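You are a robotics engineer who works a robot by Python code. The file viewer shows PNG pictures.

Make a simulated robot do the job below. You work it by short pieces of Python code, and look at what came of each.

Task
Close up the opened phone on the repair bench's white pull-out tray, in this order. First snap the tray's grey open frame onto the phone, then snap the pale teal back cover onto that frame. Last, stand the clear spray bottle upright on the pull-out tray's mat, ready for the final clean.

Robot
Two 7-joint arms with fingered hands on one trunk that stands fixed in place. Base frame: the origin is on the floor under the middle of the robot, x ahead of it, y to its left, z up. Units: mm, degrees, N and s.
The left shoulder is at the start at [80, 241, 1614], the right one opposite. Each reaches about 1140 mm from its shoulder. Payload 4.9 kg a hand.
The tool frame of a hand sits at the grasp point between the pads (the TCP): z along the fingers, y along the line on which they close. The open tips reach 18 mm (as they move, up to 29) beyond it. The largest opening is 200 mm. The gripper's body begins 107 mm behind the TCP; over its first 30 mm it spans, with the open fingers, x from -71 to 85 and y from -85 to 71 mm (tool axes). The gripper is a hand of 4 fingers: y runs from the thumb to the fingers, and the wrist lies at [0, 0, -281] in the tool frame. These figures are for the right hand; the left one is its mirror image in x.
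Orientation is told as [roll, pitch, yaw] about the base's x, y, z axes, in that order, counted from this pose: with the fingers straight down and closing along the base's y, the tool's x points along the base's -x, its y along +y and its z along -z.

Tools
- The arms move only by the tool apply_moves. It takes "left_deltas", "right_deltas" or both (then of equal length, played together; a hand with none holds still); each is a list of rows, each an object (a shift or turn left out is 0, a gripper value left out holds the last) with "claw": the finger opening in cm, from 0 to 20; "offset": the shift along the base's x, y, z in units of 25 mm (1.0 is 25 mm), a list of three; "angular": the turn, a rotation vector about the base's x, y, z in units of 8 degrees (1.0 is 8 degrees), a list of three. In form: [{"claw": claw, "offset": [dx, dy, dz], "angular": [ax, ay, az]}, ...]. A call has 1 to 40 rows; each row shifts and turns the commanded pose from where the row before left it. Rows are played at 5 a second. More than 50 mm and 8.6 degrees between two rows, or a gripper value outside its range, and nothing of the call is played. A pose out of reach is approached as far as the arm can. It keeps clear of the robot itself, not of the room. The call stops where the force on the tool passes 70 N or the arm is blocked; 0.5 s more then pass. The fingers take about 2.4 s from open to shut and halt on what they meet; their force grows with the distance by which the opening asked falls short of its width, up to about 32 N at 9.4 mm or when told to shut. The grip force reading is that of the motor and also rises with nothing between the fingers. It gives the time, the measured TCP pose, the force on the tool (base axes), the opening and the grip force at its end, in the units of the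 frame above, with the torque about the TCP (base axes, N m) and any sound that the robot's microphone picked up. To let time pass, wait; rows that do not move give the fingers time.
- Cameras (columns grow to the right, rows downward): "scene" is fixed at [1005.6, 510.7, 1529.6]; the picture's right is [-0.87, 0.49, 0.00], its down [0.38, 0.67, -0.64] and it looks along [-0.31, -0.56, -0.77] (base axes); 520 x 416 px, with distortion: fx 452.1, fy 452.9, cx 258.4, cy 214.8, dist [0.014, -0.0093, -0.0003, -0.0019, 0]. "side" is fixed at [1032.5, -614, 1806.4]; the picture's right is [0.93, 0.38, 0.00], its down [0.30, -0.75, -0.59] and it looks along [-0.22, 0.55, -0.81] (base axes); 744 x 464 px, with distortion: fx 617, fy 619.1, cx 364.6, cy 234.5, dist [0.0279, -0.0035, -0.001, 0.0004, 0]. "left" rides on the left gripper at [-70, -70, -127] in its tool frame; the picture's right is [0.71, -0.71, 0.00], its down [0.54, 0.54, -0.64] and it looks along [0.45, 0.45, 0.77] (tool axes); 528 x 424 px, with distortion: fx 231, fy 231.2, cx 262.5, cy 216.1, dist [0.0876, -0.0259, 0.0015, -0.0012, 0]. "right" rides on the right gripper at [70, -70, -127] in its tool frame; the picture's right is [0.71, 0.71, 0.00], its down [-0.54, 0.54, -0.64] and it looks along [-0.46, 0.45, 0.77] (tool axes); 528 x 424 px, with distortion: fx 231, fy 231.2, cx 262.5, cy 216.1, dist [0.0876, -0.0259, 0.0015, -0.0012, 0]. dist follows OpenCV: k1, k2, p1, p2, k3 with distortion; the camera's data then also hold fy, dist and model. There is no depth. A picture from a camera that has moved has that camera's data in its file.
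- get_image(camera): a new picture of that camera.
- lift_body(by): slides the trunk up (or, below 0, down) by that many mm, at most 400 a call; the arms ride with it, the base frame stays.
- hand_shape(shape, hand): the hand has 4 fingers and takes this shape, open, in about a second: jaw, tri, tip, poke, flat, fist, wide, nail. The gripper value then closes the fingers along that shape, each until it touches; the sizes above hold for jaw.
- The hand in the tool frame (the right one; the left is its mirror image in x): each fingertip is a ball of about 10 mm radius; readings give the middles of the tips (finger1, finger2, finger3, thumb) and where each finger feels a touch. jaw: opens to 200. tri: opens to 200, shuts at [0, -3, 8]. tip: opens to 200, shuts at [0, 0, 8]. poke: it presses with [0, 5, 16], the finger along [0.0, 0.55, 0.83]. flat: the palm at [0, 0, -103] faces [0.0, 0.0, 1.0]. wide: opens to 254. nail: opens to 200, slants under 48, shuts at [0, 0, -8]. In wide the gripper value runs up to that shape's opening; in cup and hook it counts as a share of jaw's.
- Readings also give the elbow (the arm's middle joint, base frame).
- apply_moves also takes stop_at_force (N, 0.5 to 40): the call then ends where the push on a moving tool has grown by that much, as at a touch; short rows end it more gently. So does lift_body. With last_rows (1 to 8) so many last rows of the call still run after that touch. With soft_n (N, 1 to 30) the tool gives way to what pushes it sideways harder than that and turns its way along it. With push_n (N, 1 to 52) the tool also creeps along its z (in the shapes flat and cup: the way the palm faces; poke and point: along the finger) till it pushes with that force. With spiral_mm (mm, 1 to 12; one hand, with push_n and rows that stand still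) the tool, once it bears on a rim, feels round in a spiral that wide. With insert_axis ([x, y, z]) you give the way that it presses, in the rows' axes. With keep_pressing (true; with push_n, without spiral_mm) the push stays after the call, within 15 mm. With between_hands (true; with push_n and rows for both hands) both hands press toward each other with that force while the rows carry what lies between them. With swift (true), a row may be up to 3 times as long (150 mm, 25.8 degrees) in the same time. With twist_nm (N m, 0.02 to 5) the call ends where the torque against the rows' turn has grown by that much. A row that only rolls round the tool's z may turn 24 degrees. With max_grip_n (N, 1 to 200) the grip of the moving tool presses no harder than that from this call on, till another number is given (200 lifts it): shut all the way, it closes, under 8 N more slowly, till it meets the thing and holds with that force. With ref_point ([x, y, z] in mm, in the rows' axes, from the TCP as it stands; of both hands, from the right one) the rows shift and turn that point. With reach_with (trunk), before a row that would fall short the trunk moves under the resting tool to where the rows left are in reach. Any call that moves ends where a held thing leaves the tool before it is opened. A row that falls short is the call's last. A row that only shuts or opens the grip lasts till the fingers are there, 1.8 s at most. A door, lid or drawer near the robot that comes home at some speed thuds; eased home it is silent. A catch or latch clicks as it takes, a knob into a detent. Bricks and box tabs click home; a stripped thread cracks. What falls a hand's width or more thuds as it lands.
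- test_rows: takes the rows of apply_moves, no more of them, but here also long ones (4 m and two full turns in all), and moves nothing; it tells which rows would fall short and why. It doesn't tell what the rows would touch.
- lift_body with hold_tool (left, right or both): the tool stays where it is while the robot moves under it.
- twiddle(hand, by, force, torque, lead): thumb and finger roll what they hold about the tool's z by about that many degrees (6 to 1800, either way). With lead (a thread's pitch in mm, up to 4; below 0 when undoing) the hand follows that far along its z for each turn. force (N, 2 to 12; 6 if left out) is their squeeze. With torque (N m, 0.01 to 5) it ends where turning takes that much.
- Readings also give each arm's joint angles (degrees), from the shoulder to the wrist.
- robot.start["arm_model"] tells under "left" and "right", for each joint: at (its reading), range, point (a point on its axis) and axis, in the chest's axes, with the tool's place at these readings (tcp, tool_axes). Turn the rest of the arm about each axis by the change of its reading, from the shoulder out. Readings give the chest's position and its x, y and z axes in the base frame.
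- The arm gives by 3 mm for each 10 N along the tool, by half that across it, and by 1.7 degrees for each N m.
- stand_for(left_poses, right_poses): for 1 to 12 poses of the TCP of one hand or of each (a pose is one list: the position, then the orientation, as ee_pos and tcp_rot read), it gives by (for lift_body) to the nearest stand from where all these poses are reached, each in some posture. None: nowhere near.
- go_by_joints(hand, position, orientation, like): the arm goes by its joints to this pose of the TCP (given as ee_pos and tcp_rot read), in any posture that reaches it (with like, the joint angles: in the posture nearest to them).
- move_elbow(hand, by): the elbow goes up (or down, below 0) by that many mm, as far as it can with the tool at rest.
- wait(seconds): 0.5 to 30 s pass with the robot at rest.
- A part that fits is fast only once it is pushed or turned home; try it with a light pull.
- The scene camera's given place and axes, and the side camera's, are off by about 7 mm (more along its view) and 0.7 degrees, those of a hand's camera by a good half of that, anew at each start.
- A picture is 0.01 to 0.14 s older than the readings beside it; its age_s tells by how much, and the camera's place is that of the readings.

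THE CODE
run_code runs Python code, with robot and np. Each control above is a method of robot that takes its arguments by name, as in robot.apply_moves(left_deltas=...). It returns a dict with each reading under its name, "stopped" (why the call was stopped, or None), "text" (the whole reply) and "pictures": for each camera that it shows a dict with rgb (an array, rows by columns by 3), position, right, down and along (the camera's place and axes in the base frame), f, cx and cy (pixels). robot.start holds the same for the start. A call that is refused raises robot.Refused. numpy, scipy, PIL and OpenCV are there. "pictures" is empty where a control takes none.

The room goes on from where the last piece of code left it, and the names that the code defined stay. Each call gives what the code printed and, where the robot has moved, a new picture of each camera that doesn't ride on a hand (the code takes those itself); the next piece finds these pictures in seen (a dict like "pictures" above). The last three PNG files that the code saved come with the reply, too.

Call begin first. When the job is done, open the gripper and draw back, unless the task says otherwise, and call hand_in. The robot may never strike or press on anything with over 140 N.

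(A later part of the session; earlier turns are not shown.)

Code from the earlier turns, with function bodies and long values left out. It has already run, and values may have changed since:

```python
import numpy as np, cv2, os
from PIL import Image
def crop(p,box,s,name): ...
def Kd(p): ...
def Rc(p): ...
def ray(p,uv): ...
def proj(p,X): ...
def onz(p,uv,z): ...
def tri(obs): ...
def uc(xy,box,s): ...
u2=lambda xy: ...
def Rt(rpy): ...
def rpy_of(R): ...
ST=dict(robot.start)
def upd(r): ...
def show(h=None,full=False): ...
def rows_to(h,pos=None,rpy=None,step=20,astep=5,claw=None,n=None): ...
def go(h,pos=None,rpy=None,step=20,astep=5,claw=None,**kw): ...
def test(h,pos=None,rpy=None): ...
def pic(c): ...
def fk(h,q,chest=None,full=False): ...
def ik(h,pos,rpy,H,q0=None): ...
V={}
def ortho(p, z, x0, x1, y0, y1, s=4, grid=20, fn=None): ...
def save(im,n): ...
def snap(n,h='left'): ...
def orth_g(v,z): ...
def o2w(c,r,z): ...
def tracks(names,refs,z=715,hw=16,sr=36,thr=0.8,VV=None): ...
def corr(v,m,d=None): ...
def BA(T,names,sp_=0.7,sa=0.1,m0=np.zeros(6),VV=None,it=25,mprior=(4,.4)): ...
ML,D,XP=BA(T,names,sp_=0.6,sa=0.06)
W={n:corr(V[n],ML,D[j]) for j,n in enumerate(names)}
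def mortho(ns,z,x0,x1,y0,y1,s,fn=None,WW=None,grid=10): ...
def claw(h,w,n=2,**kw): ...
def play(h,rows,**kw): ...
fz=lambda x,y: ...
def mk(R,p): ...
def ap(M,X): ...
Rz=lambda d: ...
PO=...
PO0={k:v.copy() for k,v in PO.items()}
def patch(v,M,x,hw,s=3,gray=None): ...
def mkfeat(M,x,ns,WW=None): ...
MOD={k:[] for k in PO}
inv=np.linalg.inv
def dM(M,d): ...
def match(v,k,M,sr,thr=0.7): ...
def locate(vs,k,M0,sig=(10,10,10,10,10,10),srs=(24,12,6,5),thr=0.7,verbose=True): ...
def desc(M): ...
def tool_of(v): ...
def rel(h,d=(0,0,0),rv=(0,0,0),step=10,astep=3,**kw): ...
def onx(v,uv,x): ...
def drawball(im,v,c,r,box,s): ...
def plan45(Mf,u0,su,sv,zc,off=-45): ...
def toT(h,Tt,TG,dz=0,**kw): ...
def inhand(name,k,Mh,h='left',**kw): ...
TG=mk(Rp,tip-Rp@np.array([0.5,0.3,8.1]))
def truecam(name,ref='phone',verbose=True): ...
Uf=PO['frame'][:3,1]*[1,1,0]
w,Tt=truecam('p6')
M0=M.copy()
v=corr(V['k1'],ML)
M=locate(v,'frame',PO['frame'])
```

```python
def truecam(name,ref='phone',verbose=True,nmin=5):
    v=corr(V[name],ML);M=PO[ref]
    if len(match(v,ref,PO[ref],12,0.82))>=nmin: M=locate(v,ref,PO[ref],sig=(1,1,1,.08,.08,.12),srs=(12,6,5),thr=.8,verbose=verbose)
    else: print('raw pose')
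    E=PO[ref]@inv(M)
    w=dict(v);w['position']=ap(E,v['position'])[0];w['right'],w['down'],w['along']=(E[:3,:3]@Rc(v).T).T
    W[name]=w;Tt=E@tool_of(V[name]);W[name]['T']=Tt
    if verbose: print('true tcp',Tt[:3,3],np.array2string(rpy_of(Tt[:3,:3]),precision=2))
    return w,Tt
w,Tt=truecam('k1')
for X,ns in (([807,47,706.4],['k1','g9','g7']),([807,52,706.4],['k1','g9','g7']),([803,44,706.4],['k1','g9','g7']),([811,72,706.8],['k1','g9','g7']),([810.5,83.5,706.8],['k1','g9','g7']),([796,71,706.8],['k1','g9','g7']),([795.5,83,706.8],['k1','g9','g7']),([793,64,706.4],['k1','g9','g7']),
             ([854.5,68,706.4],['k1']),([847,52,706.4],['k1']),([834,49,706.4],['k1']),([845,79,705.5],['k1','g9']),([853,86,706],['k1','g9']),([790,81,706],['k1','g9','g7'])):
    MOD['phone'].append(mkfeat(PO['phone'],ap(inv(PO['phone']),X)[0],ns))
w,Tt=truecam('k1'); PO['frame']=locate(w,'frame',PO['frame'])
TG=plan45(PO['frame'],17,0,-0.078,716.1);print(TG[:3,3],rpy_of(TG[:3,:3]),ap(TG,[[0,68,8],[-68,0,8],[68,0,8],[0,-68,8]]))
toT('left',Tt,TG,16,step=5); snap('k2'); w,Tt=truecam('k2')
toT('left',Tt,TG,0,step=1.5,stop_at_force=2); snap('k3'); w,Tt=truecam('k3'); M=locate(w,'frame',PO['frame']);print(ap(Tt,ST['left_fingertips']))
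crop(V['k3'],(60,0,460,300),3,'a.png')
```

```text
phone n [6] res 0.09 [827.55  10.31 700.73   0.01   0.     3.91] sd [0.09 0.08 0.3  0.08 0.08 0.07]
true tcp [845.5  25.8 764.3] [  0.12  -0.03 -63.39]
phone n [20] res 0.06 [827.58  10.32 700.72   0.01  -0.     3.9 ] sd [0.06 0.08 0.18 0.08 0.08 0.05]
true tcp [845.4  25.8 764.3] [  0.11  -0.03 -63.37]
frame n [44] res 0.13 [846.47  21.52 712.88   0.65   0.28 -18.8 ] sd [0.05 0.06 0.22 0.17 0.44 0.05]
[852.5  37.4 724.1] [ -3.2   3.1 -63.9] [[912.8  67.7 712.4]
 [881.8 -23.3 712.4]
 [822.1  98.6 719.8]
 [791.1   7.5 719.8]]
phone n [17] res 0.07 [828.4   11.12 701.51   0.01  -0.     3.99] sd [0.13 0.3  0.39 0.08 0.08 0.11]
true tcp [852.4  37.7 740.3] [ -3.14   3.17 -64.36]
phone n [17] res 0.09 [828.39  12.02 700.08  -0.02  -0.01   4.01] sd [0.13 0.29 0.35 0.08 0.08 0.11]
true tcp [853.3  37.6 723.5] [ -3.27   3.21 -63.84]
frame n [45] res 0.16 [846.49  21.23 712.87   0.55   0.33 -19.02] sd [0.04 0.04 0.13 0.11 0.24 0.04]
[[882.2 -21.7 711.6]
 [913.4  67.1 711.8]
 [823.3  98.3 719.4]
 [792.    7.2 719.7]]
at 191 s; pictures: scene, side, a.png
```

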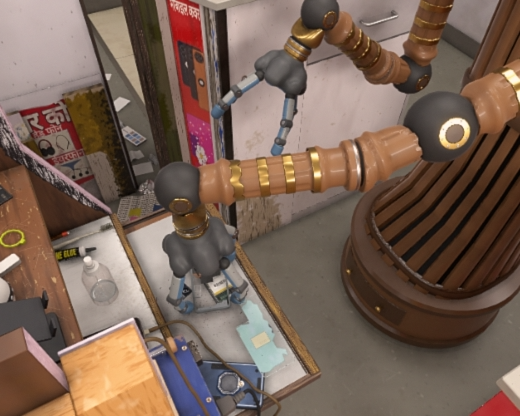

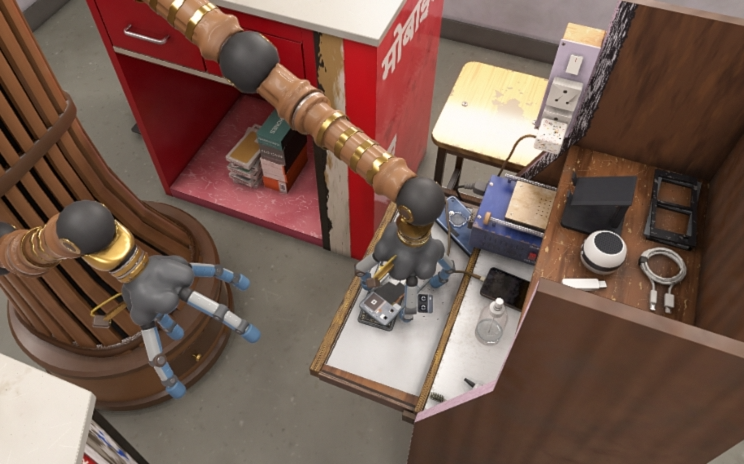

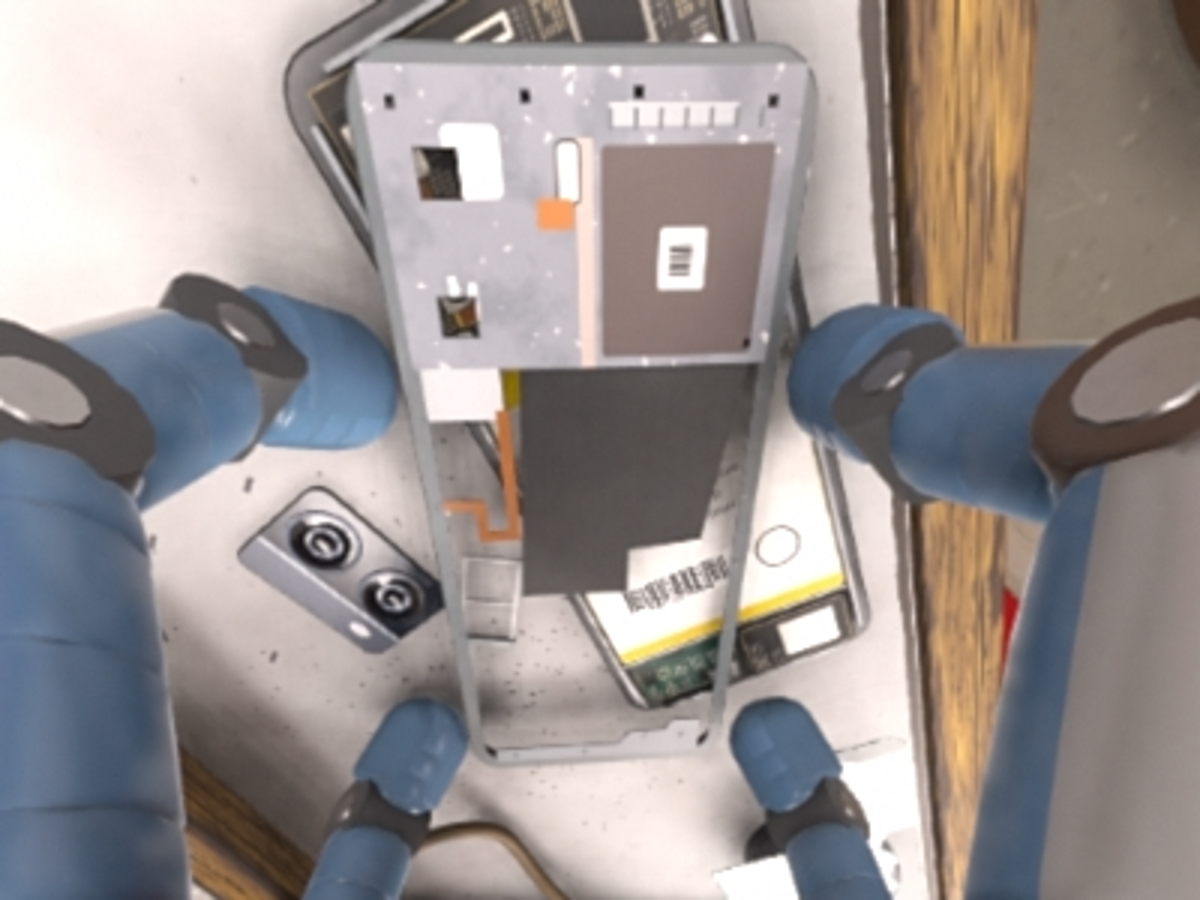

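```python
MH=inv(Tt)@M
for i in range(2):
    r=rel('left',[-9.4,2.6,0.3],[0,0,5],step=1.2,astep=0.6,stop_at_force=3); snap('k4'); w,Tt=truecam('k4'); M=locate(w,'frame',Tt@MH); MH=inv(Tt)@M
    print('in phone',desc(inv(PO['phone'])@M)); print(ap(inv(PO['phone'])@Tt,ST['left_fingertips']))
    if r['stopped']: break
crop(V['k4'],(60,0,460,300),3,'a.png')
```

```text
phone n [11] res 0.23 [828.5   11.13 700.22  -0.02   0.01   4.03] sd [0.16 0.38 0.42 0.08 0.08 0.12]
true tcp [843.2  40.7 724.2] [ -3.03   3.32 -59.02]
frame n [44] res 0.14 [838.33  22.29 712.79   0.49   0.23 -13.77] sd [0.04 0.03 0.11 0.09 0.25 0.04]
in phone [ 11.41  10.51  12.79   0.49   0.23 -17.86]
[[ 47.6 -32.   12.2]
 [ 77.3  58.9  12.7]
 [-13.2  88.9  20.2]
 [-43.4  -2.5  20.1]]
phone n [8] res 0.19 [828.29  11.37 700.71  -0.    -0.01   4.08] sd [0.16 0.41 0.47 0.08 0.08 0.11]
true tcp [833.9  42.8 724.5] [ -3.27   3.25 -53.86]
frame n [45] res 0.14 [831.08  23.22 713.07   0.26   0.29  -8.36] sd [0.04 0.03 0.12 0.09 0.26 0.04]
in phone [  4.25  11.95  13.07   0.26   0.29 -12.45]
[[ 43.7 -26.4  12.6]
 [ 65.1  66.8  12.7]
 [-27.7  88.6  20.4]
 [-49.5  -5.2  20.7]]
at 196 s; pictures: scene, side, a.png
```

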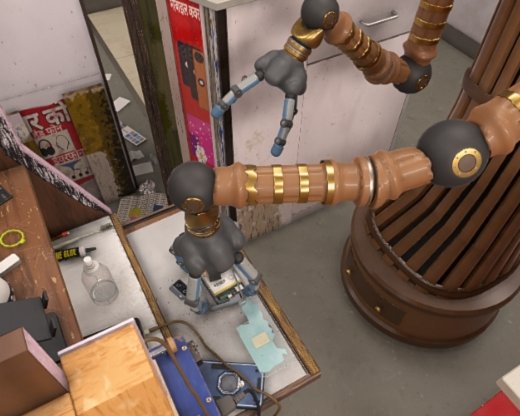

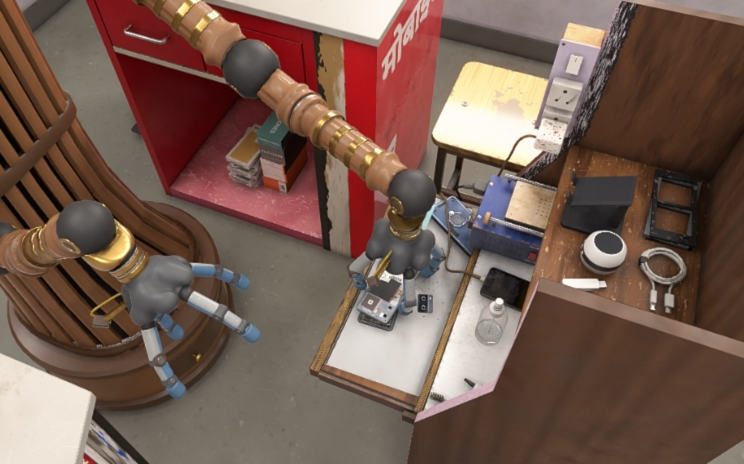

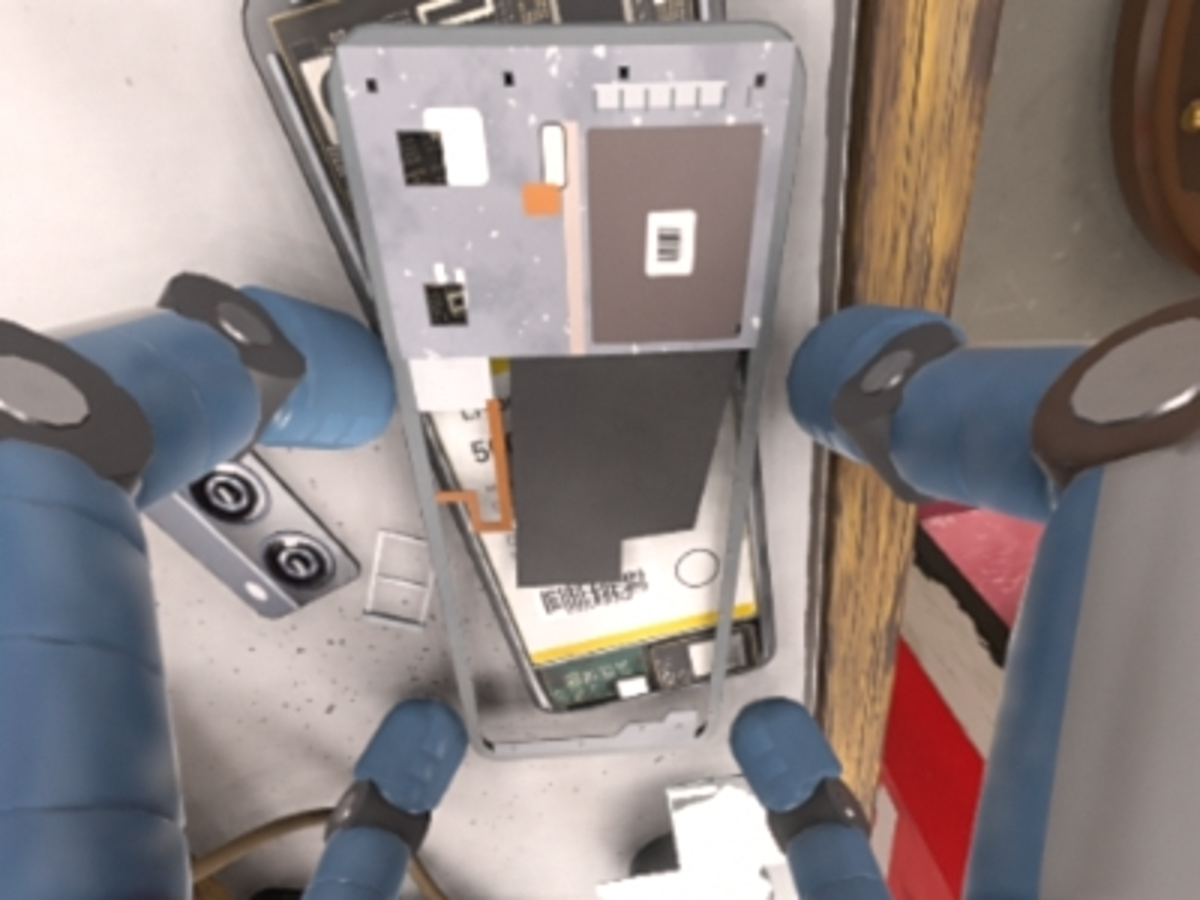

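```python
PO['frame']=M.copy()
TG=plan45(M,20,0,0,712.3)
toT('left',Tt,TG,0.8,step=1,astep=0.8,stop_at_force=2.5,ref_point=(Tt[:3,2]*8).tolist()) if False else None
toT('left',Tt,TG,0.8,step=1,astep=0.7,stop_at_force=2.5); snap('k5'); w,Tt=truecam('k5'); print(ap(inv(PO['phone'])@Tt,ST['left_fingertips']))
toT('left',Tt,TG,0,step=0.5,astep=0.3,stop_at_force=2); snap('k5'); w,Tt=truecam('k5'); print(ap(inv(PO['phone'])@Tt,ST['left_fingertips'])); show('left')
M=locate(w,'frame',PO['frame']); MH=inv(Tt)@M; print(desc(MH))
crop(V['k5'],(60,0,460,300),3,'a.png')
```

```text
phone n [11] res 0.16 [828.98  11.22 699.88  -0.02  -0.02   4.08] sd [0.15 0.35 0.4  0.08 0.08 0.11]
true tcp [833.4  43.3 721. ] [  0.11   0.04 -53.13]
[[ 44.8 -25.7  12.8]
 [ 65.1  67.8  13.2]
 [-28.2  88.6  13.1]
 [-49.   -5.4  13.2]]
phone n [11] res 0.2 [828.3   10.3  699.92  -0.02  -0.02   4.09] sd [0.15 0.37 0.41 0.08 0.08 0.11]
true tcp [833.8  43.1 720.2] [  0.11   0.05 -53.12]
[[ 45.1 -25.9  12. ]
 [ 65.4  67.6  12.4]
 [-27.9  88.4  12.3]
 [-48.7  -5.6  12.3]]
left pos [833.8, 42.7, 720.7] rot [0.1, 0.1, -53.2] F [0.2, 0.4, 0.1] M [0.0, 0.0, 0.02] w 116.0 gf 0.1 elb [453.8, 213.9, 1004.2] q [-0.3, 51.8, -36.0, 49.8, 27.5, -94.8, 63.9]
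t 200.0 stopped None chest [5.7, -0.3, 1254.3]
frame n [44] res 0.15 [830.86  23.51 712.93   0.52   0.23  -7.88] sd [0.04 0.03 0.12 0.09 0.28 0.04]
[ -13.92  -14.09    7.19 -179.59   -0.27  134.76]
at 200 s; pictures: scene, side, a.png
```

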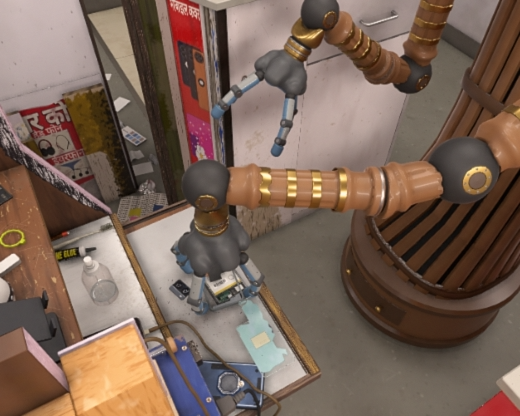

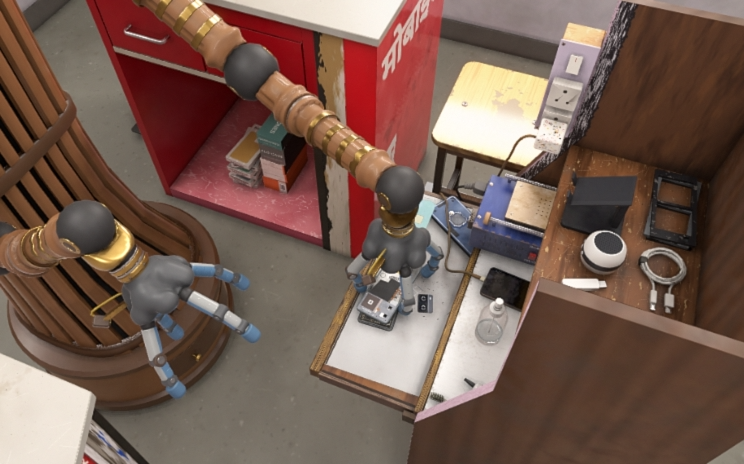

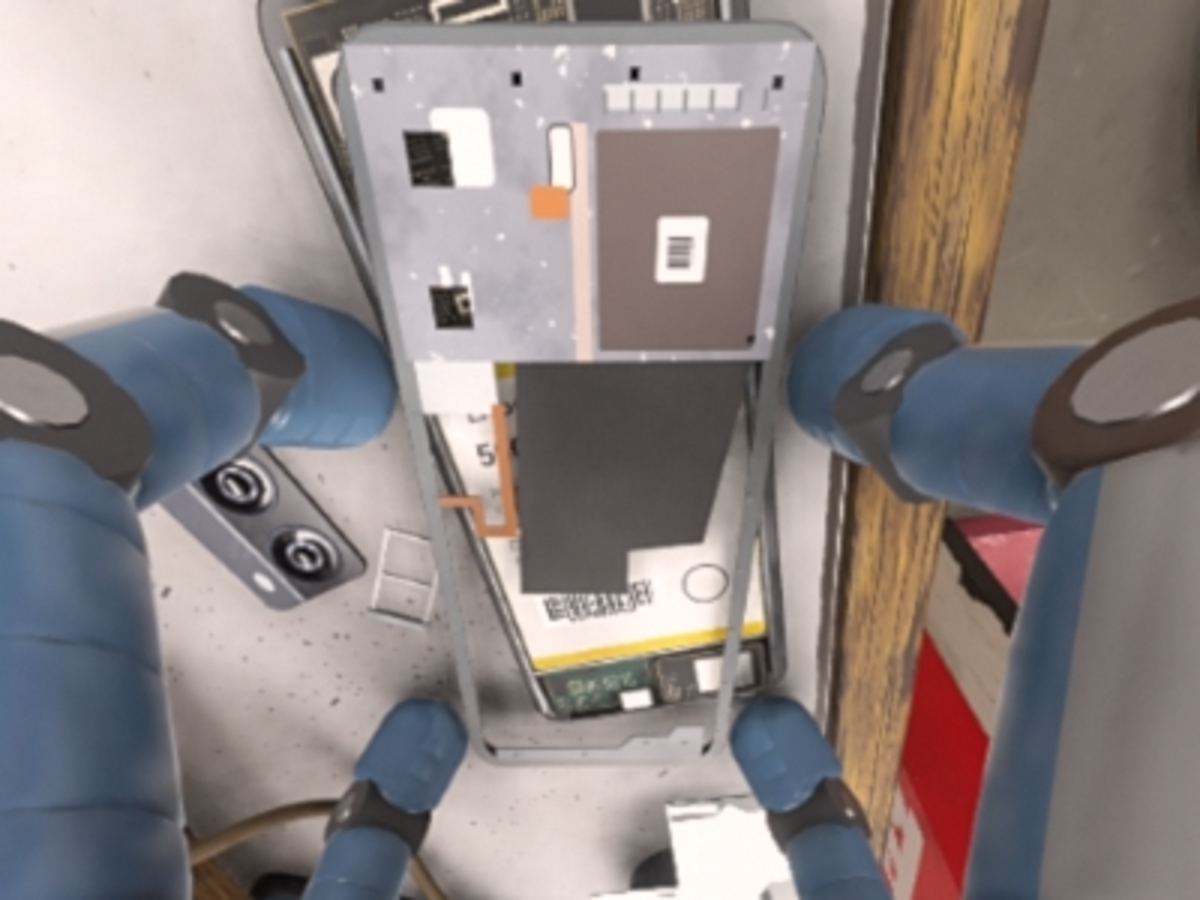

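```python
r=play('left',[{'claw':10.0},{},{},{}],max_grip_n=4); show('left')
V['k6']=pic('left'); MH=inhand('k6','frame',MH)
for i in range(3):
    r=rel('left',[0,0,1.7]); V['k6']=pic('left'); w,Tt=truecam('k6',verbose=False); print(Tt[:3,3],ST['t'],ST['left_finger_force'],ST['left_gripper_width']); MH2=inhand('k6','frame',MH)
    if r['stopped'] or abs(MH2[2,3]-MH[2,3])>1.5: break
crop(V['k6'],(60,0,460,300),3,'a.png')
```

```text
>> left_touch: [[-58.4, -4.7, 8.2], [5.2, 57.1, 7.7], [59.5, 4.0, 8.9], [-6.0, -56.7, 8.0]]
left pos [834.8, 40.6, 720.0] rot [0.1, 0.2, -53.2] F [-0.1, 1.0, 0.3] M [0.01, 0.0, 0.03] w 107.3 gf 4.1 elb [454.6, 212.4, 1006.5] q [-0.6, 52.1, -36.0, 49.4, 27.5, -94.6, 63.9]
t 201.7 stopped None chest [5.7, -0.3, 1254.3]
frame n [44] res 0.16 [ -13.86  -14.39    7.19 -179.63   -0.61  134.43] sd [0.04 0.04 0.12 0.27 0.2  0.04]
  >> left_touch: [[-58.0, -4.8, 7.4], [5.1, 56.8, 7.9], [57.7, 4.5, 6.9], [-6.5, -56.9, 7.4]]
[834.3  42.8 722.6] 202.2 4.0 107.2
frame n [43] res 0.2 [ -13.88  -14.47    7.28 -179.63   -1.24  134.41] sd [0.04 0.04 0.13 0.36 0.24 0.05]
  >> left_touch: [[-58.4, -5.9, 8.1], [5.4, 56.8, 8.4], [57.8, 6.5, 7.8], [-6.0, -56.1, 7.9]]
[834.   43.2 724.3] 202.9 3.9 107.5
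frame n [42] res 0.16 [ -13.95  -14.4     7.17 -179.58   -1.04  134.56] sd [0.04 0.04 0.14 0.39 0.25 0.04]
  >> left_touch: [[-57.7, -6.3, 7.5], [4.4, 57.0, 8.0], [57.1, 5.9, 8.3], [-5.4, -57.3, 7.1]]
[834.   43.9 725.5] 203.6 4.5 107.5
frame n [41] res 0.18 [ -13.96  -14.38    7.13 -179.55   -0.74  134.59] sd [0.04 0.04 0.16 0.4  0.26 0.04]
at 204 s; pictures: scene, side, a.png
```

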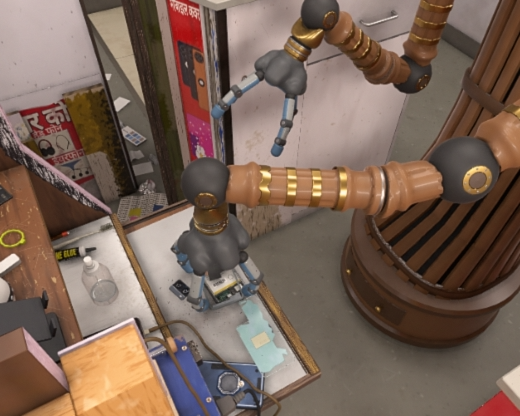

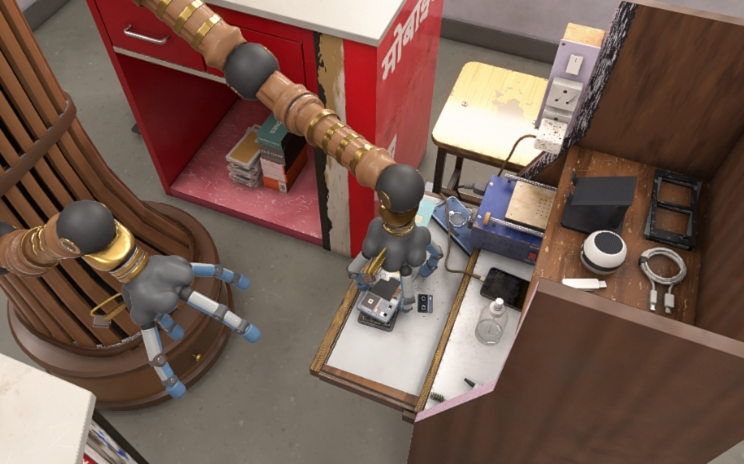

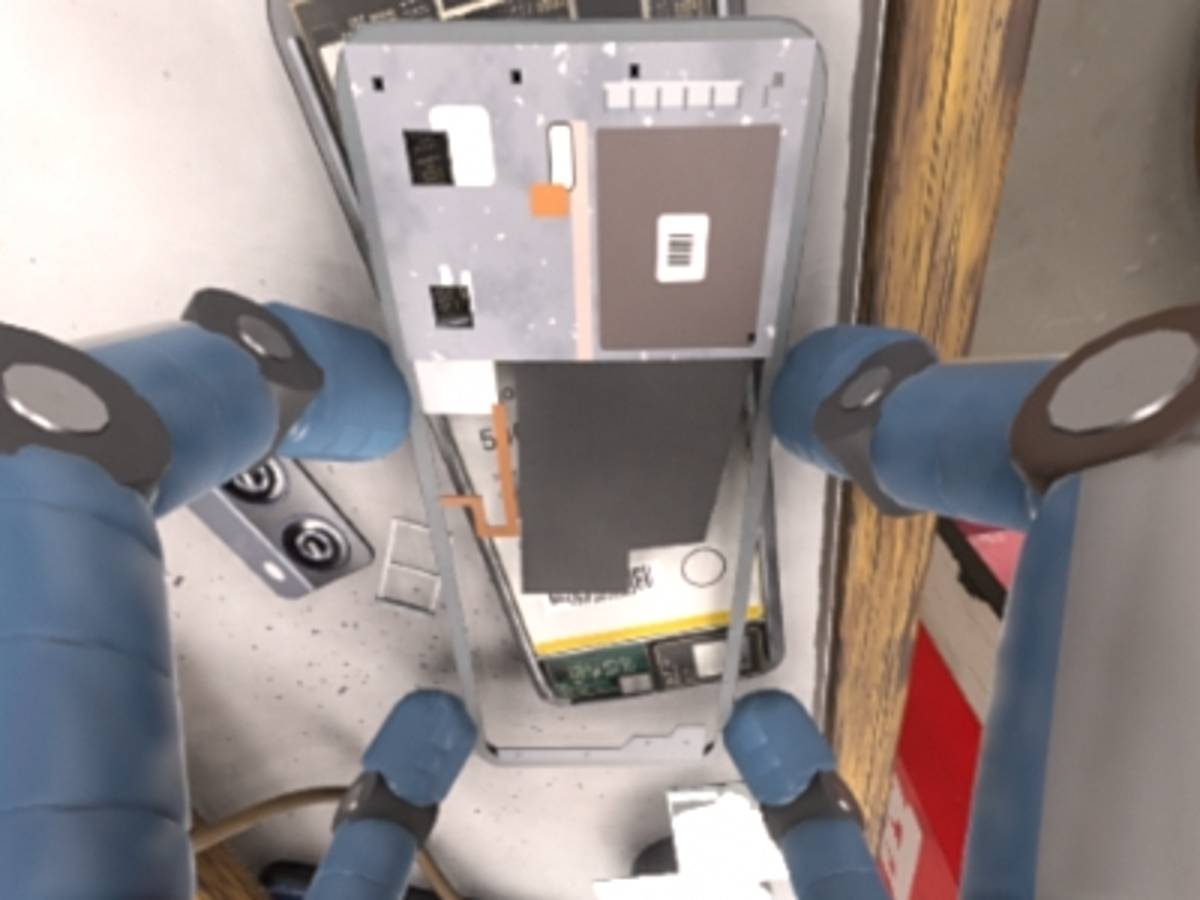

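```python
MH=MH2
def target(v,u,z,yaw=0): return PO['phone']@mk(Rz(yaw),[v,u,z])
def level_in_hand(MH,k=0.5):
    return MH
TG=target(-0.2,-0.3,17.5)@inv(MH); print(TG[:3,3],rpy_of(TG[:3,:3]))
toT('left',Tt,TG,0,step=2,astep=1.5,stop_at_force=3); snap('k7'); w,Tt=truecam('k7'); MH=inhand('k7','frame',MH); print('in phone',desc(inv(PO['phone'])@Tt@MH)); show('left')
locate(w,'world',PO['world'],sig=(2,2,2,.01,.01,.01),srs=(12,6,5))
crop(V['k7'],(60,0,460,300),3,'a.png')
```

```text
[826.4  30.8 724.5] [  0.2  -0.8 -41.3]
  >> left_touch: [[-58.7, -5.7, 9.7], [4.5, 56.9, 9.3], [56.9, 6.3, 8.1], [-6.5, -58.0, 8.0]]
phone n [10] res 0.2 [828.71  11.6  700.03  -0.    -0.03   4.1 ] sd [0.14 0.42 0.48 0.08 0.08 0.12]
true tcp [826.6  30.1 725.7] [  0.34  -0.87 -41.57]
frame n [41] res 0.21 [ -13.95  -14.48    7.33 -179.59   -0.4   134.64] sd [0.04 0.04 0.14 0.24 0.25 0.04]
in phone [-0.26 -1.01 18.46  0.03 -0.45 -0.3 ]
left pos [826.7, 28.1, 725.8] rot [0.3, -1.0, -41.6] F [0.2, -0.4, -0.2] M [-0.05, 0.03, 0.0] w 107.6 gf 3.7 elb [444.1, 212.9, 995.1] q [-1.3, 50.0, -33.7, 53.3, 25.2, -96.0, 76.3]
t 206.2 stopped None chest [5.7, -0.4, 1254.3]
world n [11] res 0.25 [-2.73 -2.99  4.55  0.   -0.    0.  ] sd [0.56 0.79 0.94 0.01 0.01 0.01]
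at 206 s; pictures: scene, side, a.png
```

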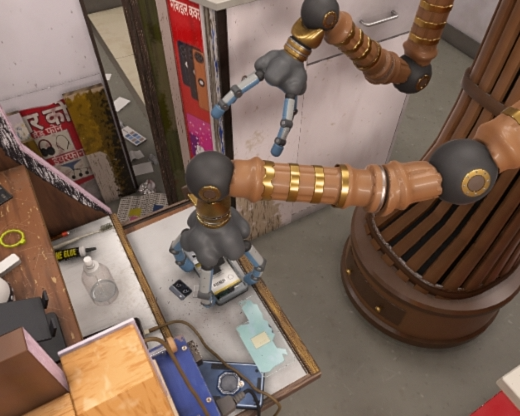

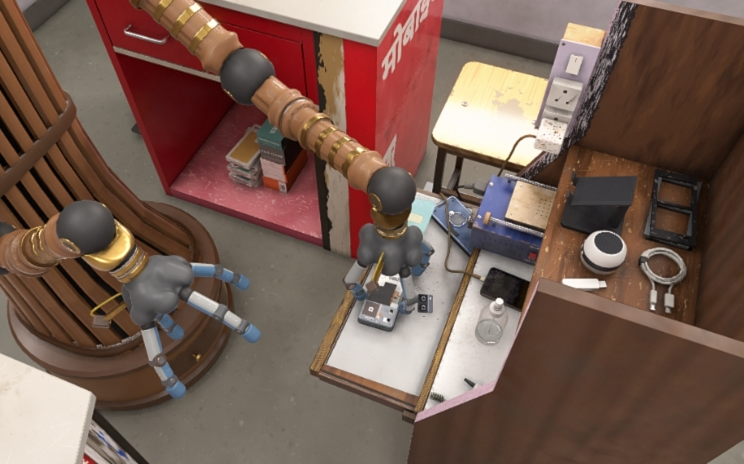

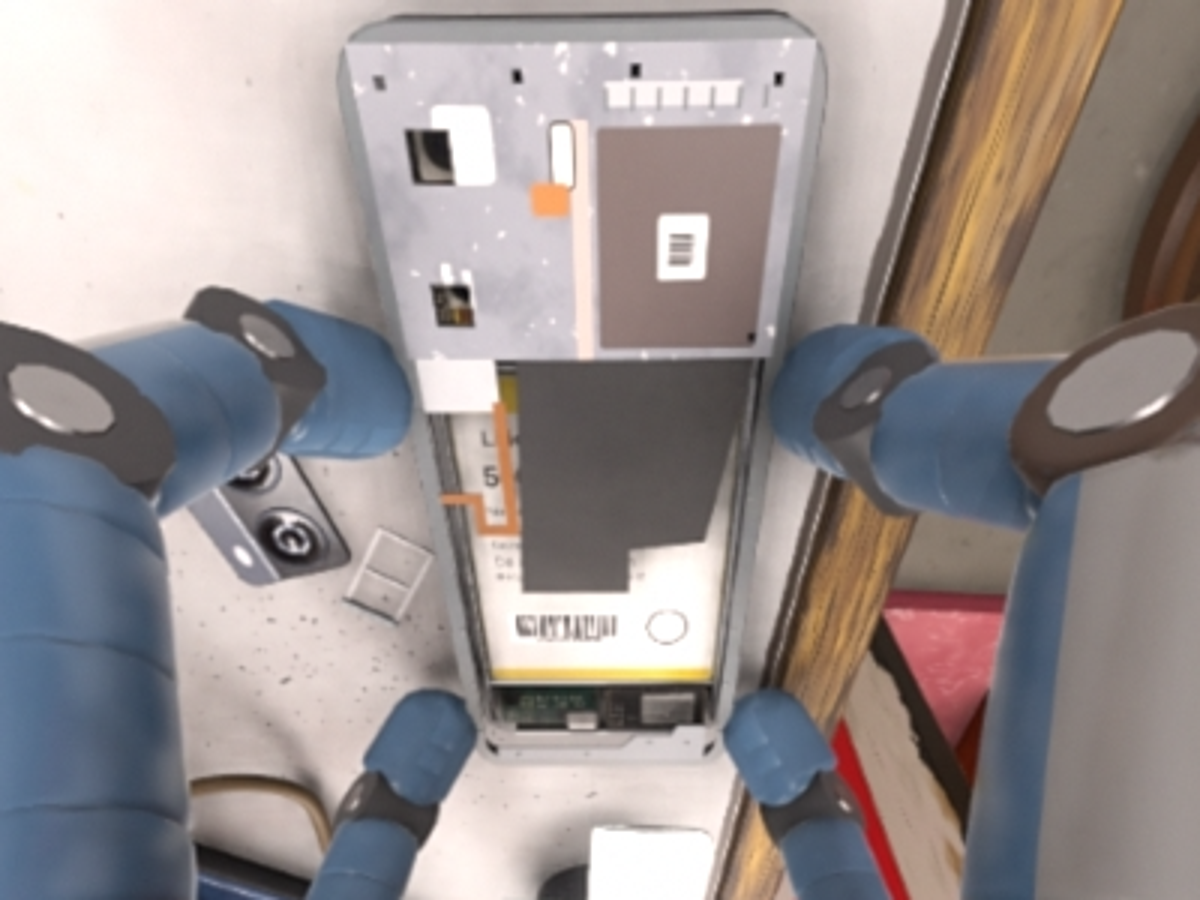

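```python
TG=target(-0.2,-0.3,14.5)@inv(MH)
toT('left',Tt,TG,0,step=1,astep=.5,stop_at_force=2); snap('k8'); w,Tt=truecam('k8'); MH=inhand('k8','frame',MH); print('in phone',desc(inv(PO['phone'])@Tt@MH)); show('left')
def rrect(a,b,r,z,n=60):
    pts=[]
    for cx,cy,t0 in((a-r,b-r,0),(-a+r,b-r,90),(-a+r,-b+r,180),(a-r,-b+r,270)):
        for t in np.radians(np.linspace(t0,t0+90,6)): pts.append([cx+r*np.cos(t),cy+r*np.sin(t),z])
    pts=np.array(pts+pts[:1]);out=[]
    for p,q in zip(pts[:-1],pts[1:]):
        k=max(1,int(np.linalg.norm(q-p)/3));out+=[p+(q-p)*i/k for i in range(k)]
    return np.array(out)
def overlay(v,items,box,s):
    im=np.array(Image.fromarray(v['rgb']).crop(box).resize(((box[2]-box[0])*s,(box[3]-box[1])*s),Image.BICUBIC))
    for X,c in items:
        for p in proj(v,X): cv2.circle(im,(int((p[0]+.5-box[0])*s),int((p[1]+.5-box[1])*s)),1,c,-1)
    return im
ph=ap(PO['phone'],rrect(36.5,80.5,7.5,0))
save(overlay(w,[(ph,(255,0,0)),(ap(Tt@MH,rrect(36.5,80.5,7.5,-0.5)),(0,255,0))],(150,0,360,270),4),'a.png')
save(overlay(W['g3'],[(ph,(255,0,0)),(ap(PO0['frame'],rrect(36.5,80.5,7.5,-0.5)),(0,255,0))],(100,40,390,290),4),'b.png')
save(overlay(W['k1'],[(ph,(255,0,0))],(150,0,360,270),4),'c.png')
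```

```text
>> left_touch: [[-60.2, -6.0, 9.2], [5.6, 57.3, 9.1], [58.6, 5.3, 7.9], [-5.9, -58.4, 8.5]]
phone n [10] res 0.06 [829.12  11.   700.06  -0.01  -0.02   4.12] sd [0.13 0.36 0.42 0.08 0.08 0.12]
true tcp [827.2  30.7 721.7] [ -0.27  -1.04 -41.52]
frame n [43] res 0.18 [ -13.96  -14.48    7.53 -179.77   -0.56  134.64] sd [0.04 0.03 0.13 0.31 0.21 0.03]
in phone [ 0.41 -0.54 14.45 -0.7   0.02 -0.26]
left pos [827.6, 29.2, 721.2] rot [-0.1, -1.1, -41.6] F [0.3, -0.1, 0.3] M [-0.02, 0.0, 0.0] w 107.6 gf 4.0 elb [445.4, 208.0, 993.7] q [-1.4, 50.1, -33.4, 52.3, 25.6, -95.4, 75.9]
t 207.8 stopped None chest [5.7, -0.4, 1254.3]
at 208 s; pictures: scene, side, a.png, b.png, c.png
```

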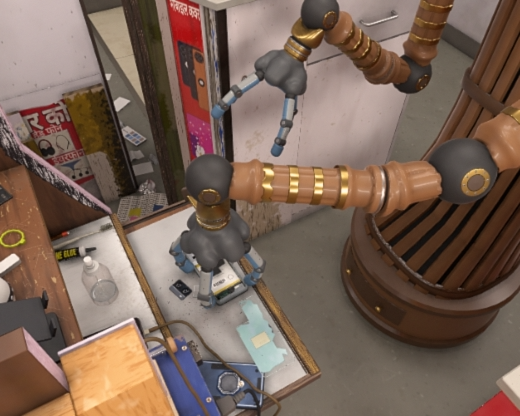

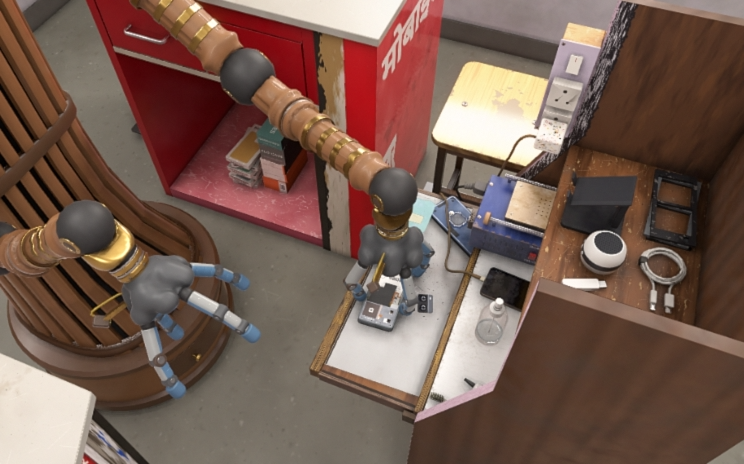

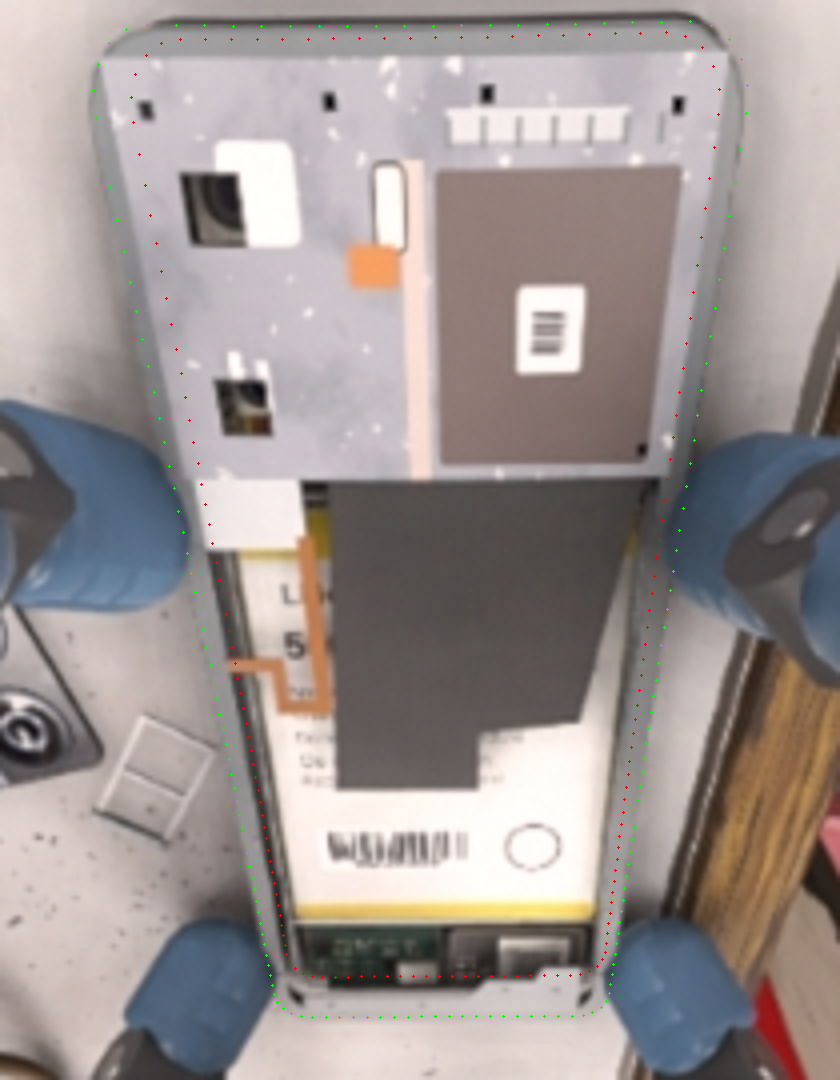

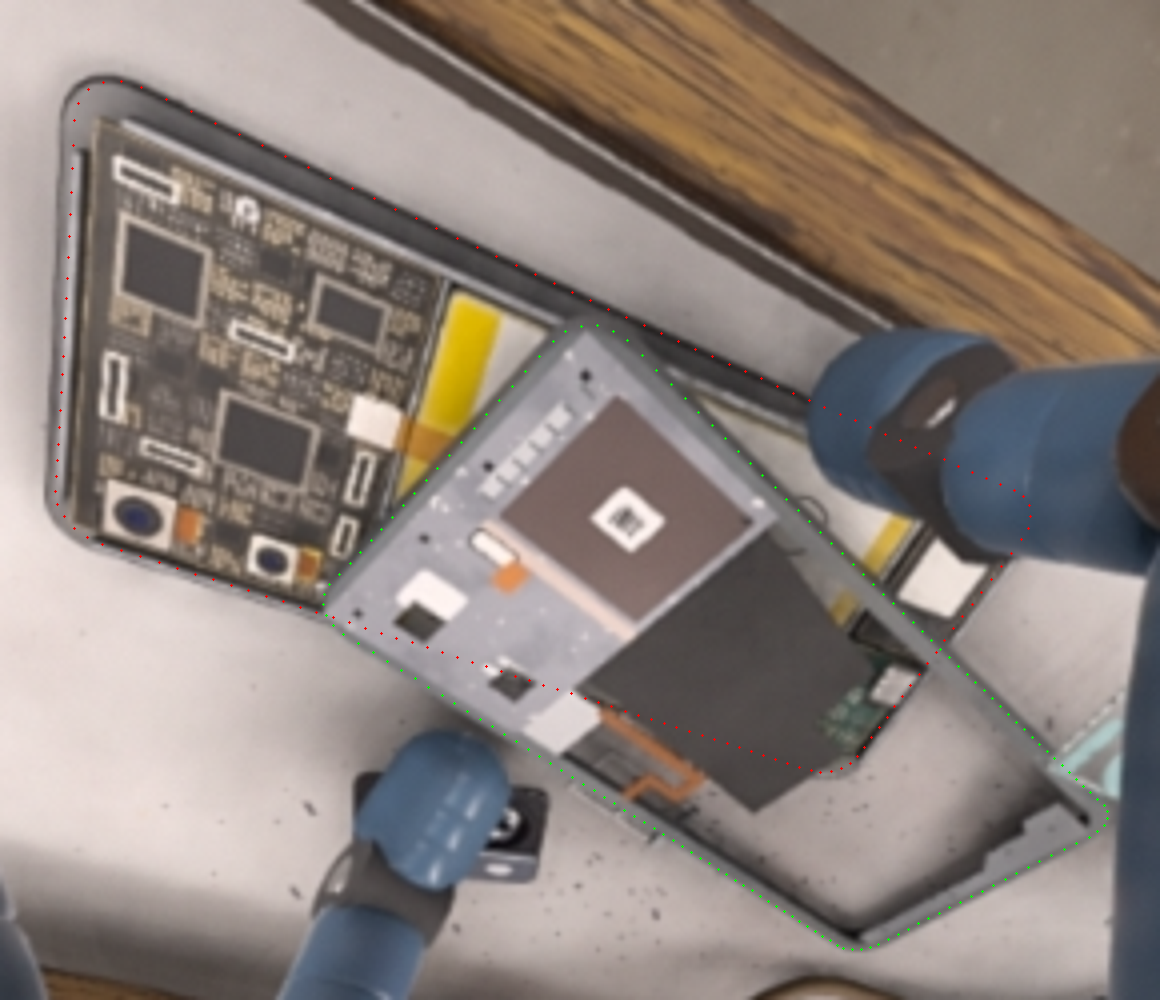

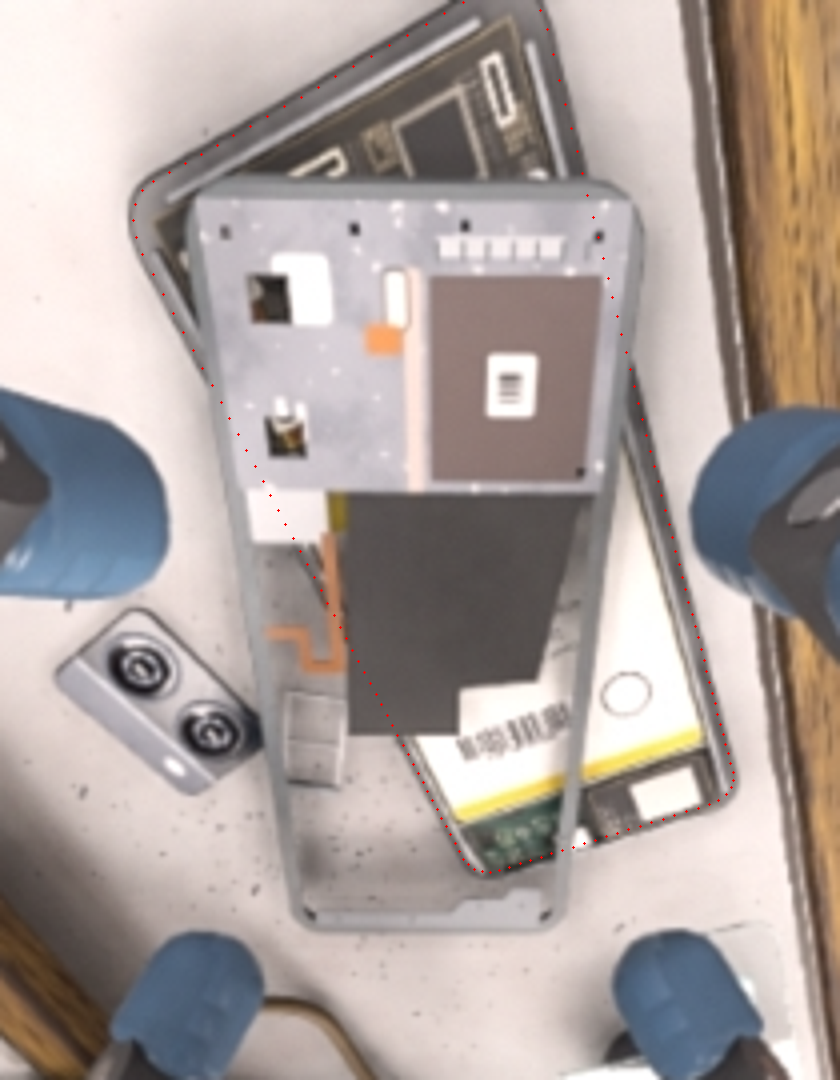

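```python
TG=target(-0.1,-0.6,12.6)@inv(MH)
TG[:3,:3]=Rt([0.1,-0.4,rpy_of(TG[:3,:3])[2]])
toT('left',Tt,TG,0,step=0.5,astep=.3,stop_at_force=2); snap('k9'); w,Tt=truecam('k9'); MH=inhand('k9','frame',MH); print('in phone',desc(inv(PO['phone'])@Tt@MH)); show('left'); print(ST.get('left_mean force'))
```

```text
>> left_touch: [[-57.6, -5.9, 7.2], [7.0, 57.3, 7.4], [59.8, 4.8, 10.9], [-6.6, -57.7, 7.9]]
STOPPED stopped in row 4 (left hand): the force on the tool changed by as much as was asked; the commanded pose now lies on the row's line, as far along as the tool got
phone n [10] res 0.15 [827.88  10.53 699.28  -0.01  -0.03   4.12] sd [0.19 0.61 0.68 0.08 0.09 0.12]
true tcp [826.9  30.4 720.7] [  0.14  -0.31 -41.13]
frame n [44] res 0.14 [-13.76 -14.45   7.13 179.88   0.38 134.52] sd [0.04 0.03 0.12 0.22 0.18 0.03]
in phone [ 0.06 -0.56 13.64 -0.24 -0.7   0.26]
left pos [828.1, 29.5, 720.6] rot [0.1, -0.3, -41.2] F [-0.3, -1.4, 0.1] M [0.05, 0.04, -0.03] w 107.8 gf 4.2 elb [448.6, 207.5, 995.1] q [-1.8, 50.5, -33.5, 51.4, 25.2, -95.5, 76.5]
t 209.9 stopped None chest [5.6, -0.4, 1254.3]
[-0.35, -0.06, 0.6]
at 210 s; pictures: scene, side
```

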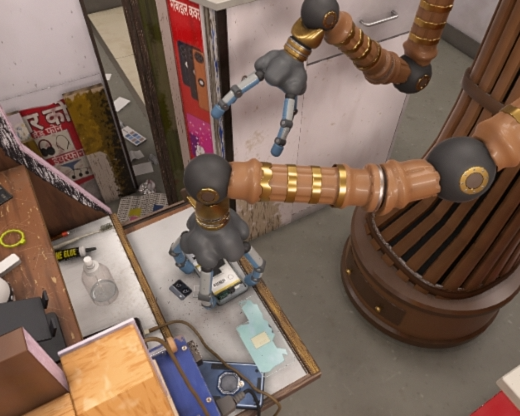

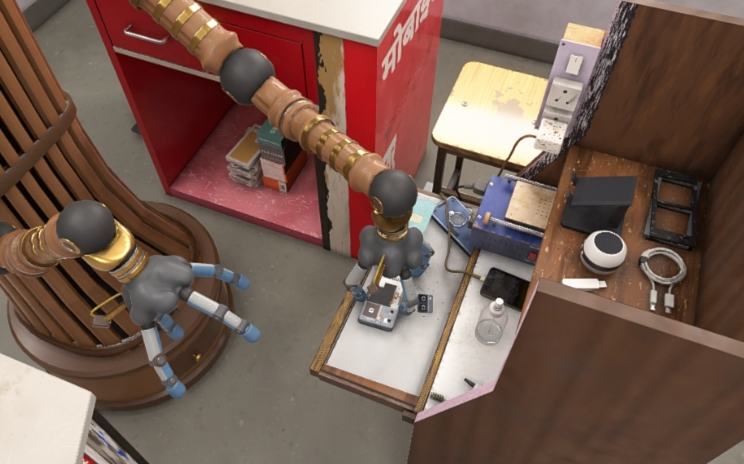

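```python
claw('left',116,n=3); snap('k10'); w,Tt=truecam('k10'); M=locate(w,'frame',Tt@MH); print('in phone',desc(inv(PO['phone'])@M))
rel('left',[0,0,12],step=3); rel('left',[0,-15,15]); snap('k11'); w,Tt=truecam('k11'); M=locate(w,'frame',M); print('in phone',desc(inv(PO['phone'])@M))
save(overlay(w,[(ph,(255,0,0)),(ap(M,rrect(36.5,80.5,7.5,-0.5)),(0,255,0))],(150,0,360,270),4),'a.png')
```

```text
phone n [10] res 0.08 [827.98  10.06 699.87  -0.    -0.02   4.15] sd [0.16 0.47 0.53 0.08 0.08 0.12]
true tcp [827.3  30.7 720.5] [  0.17  -0.32 -41.26]
frame n [41] res 0.16 [827.93  10.77 711.23  -1.23   0.04   3.81] sd [0.04 0.03 0.12 0.1  0.27 0.04]
in phone [ 0.21 -0.24 11.23 -1.23  0.04 -0.28]
phone n [11] res 0.16 [828.37  11.   699.22  -0.02  -0.03   4.16] sd [0.16 0.53 0.65 0.08 0.09 0.13]
true tcp [826.7  15.3 747.5] [  0.13  -0.3  -41.12]
frame n [39] res 0.14 [827.89  10.8  711.4   -1.18  -0.12   3.88] sd [0.05 0.05 0.19 0.14 0.39 0.05]
in phone [ 0.17 -0.21 11.4  -1.18 -0.12 -0.21]
at 215 s; pictures: scene, side, a.png
```

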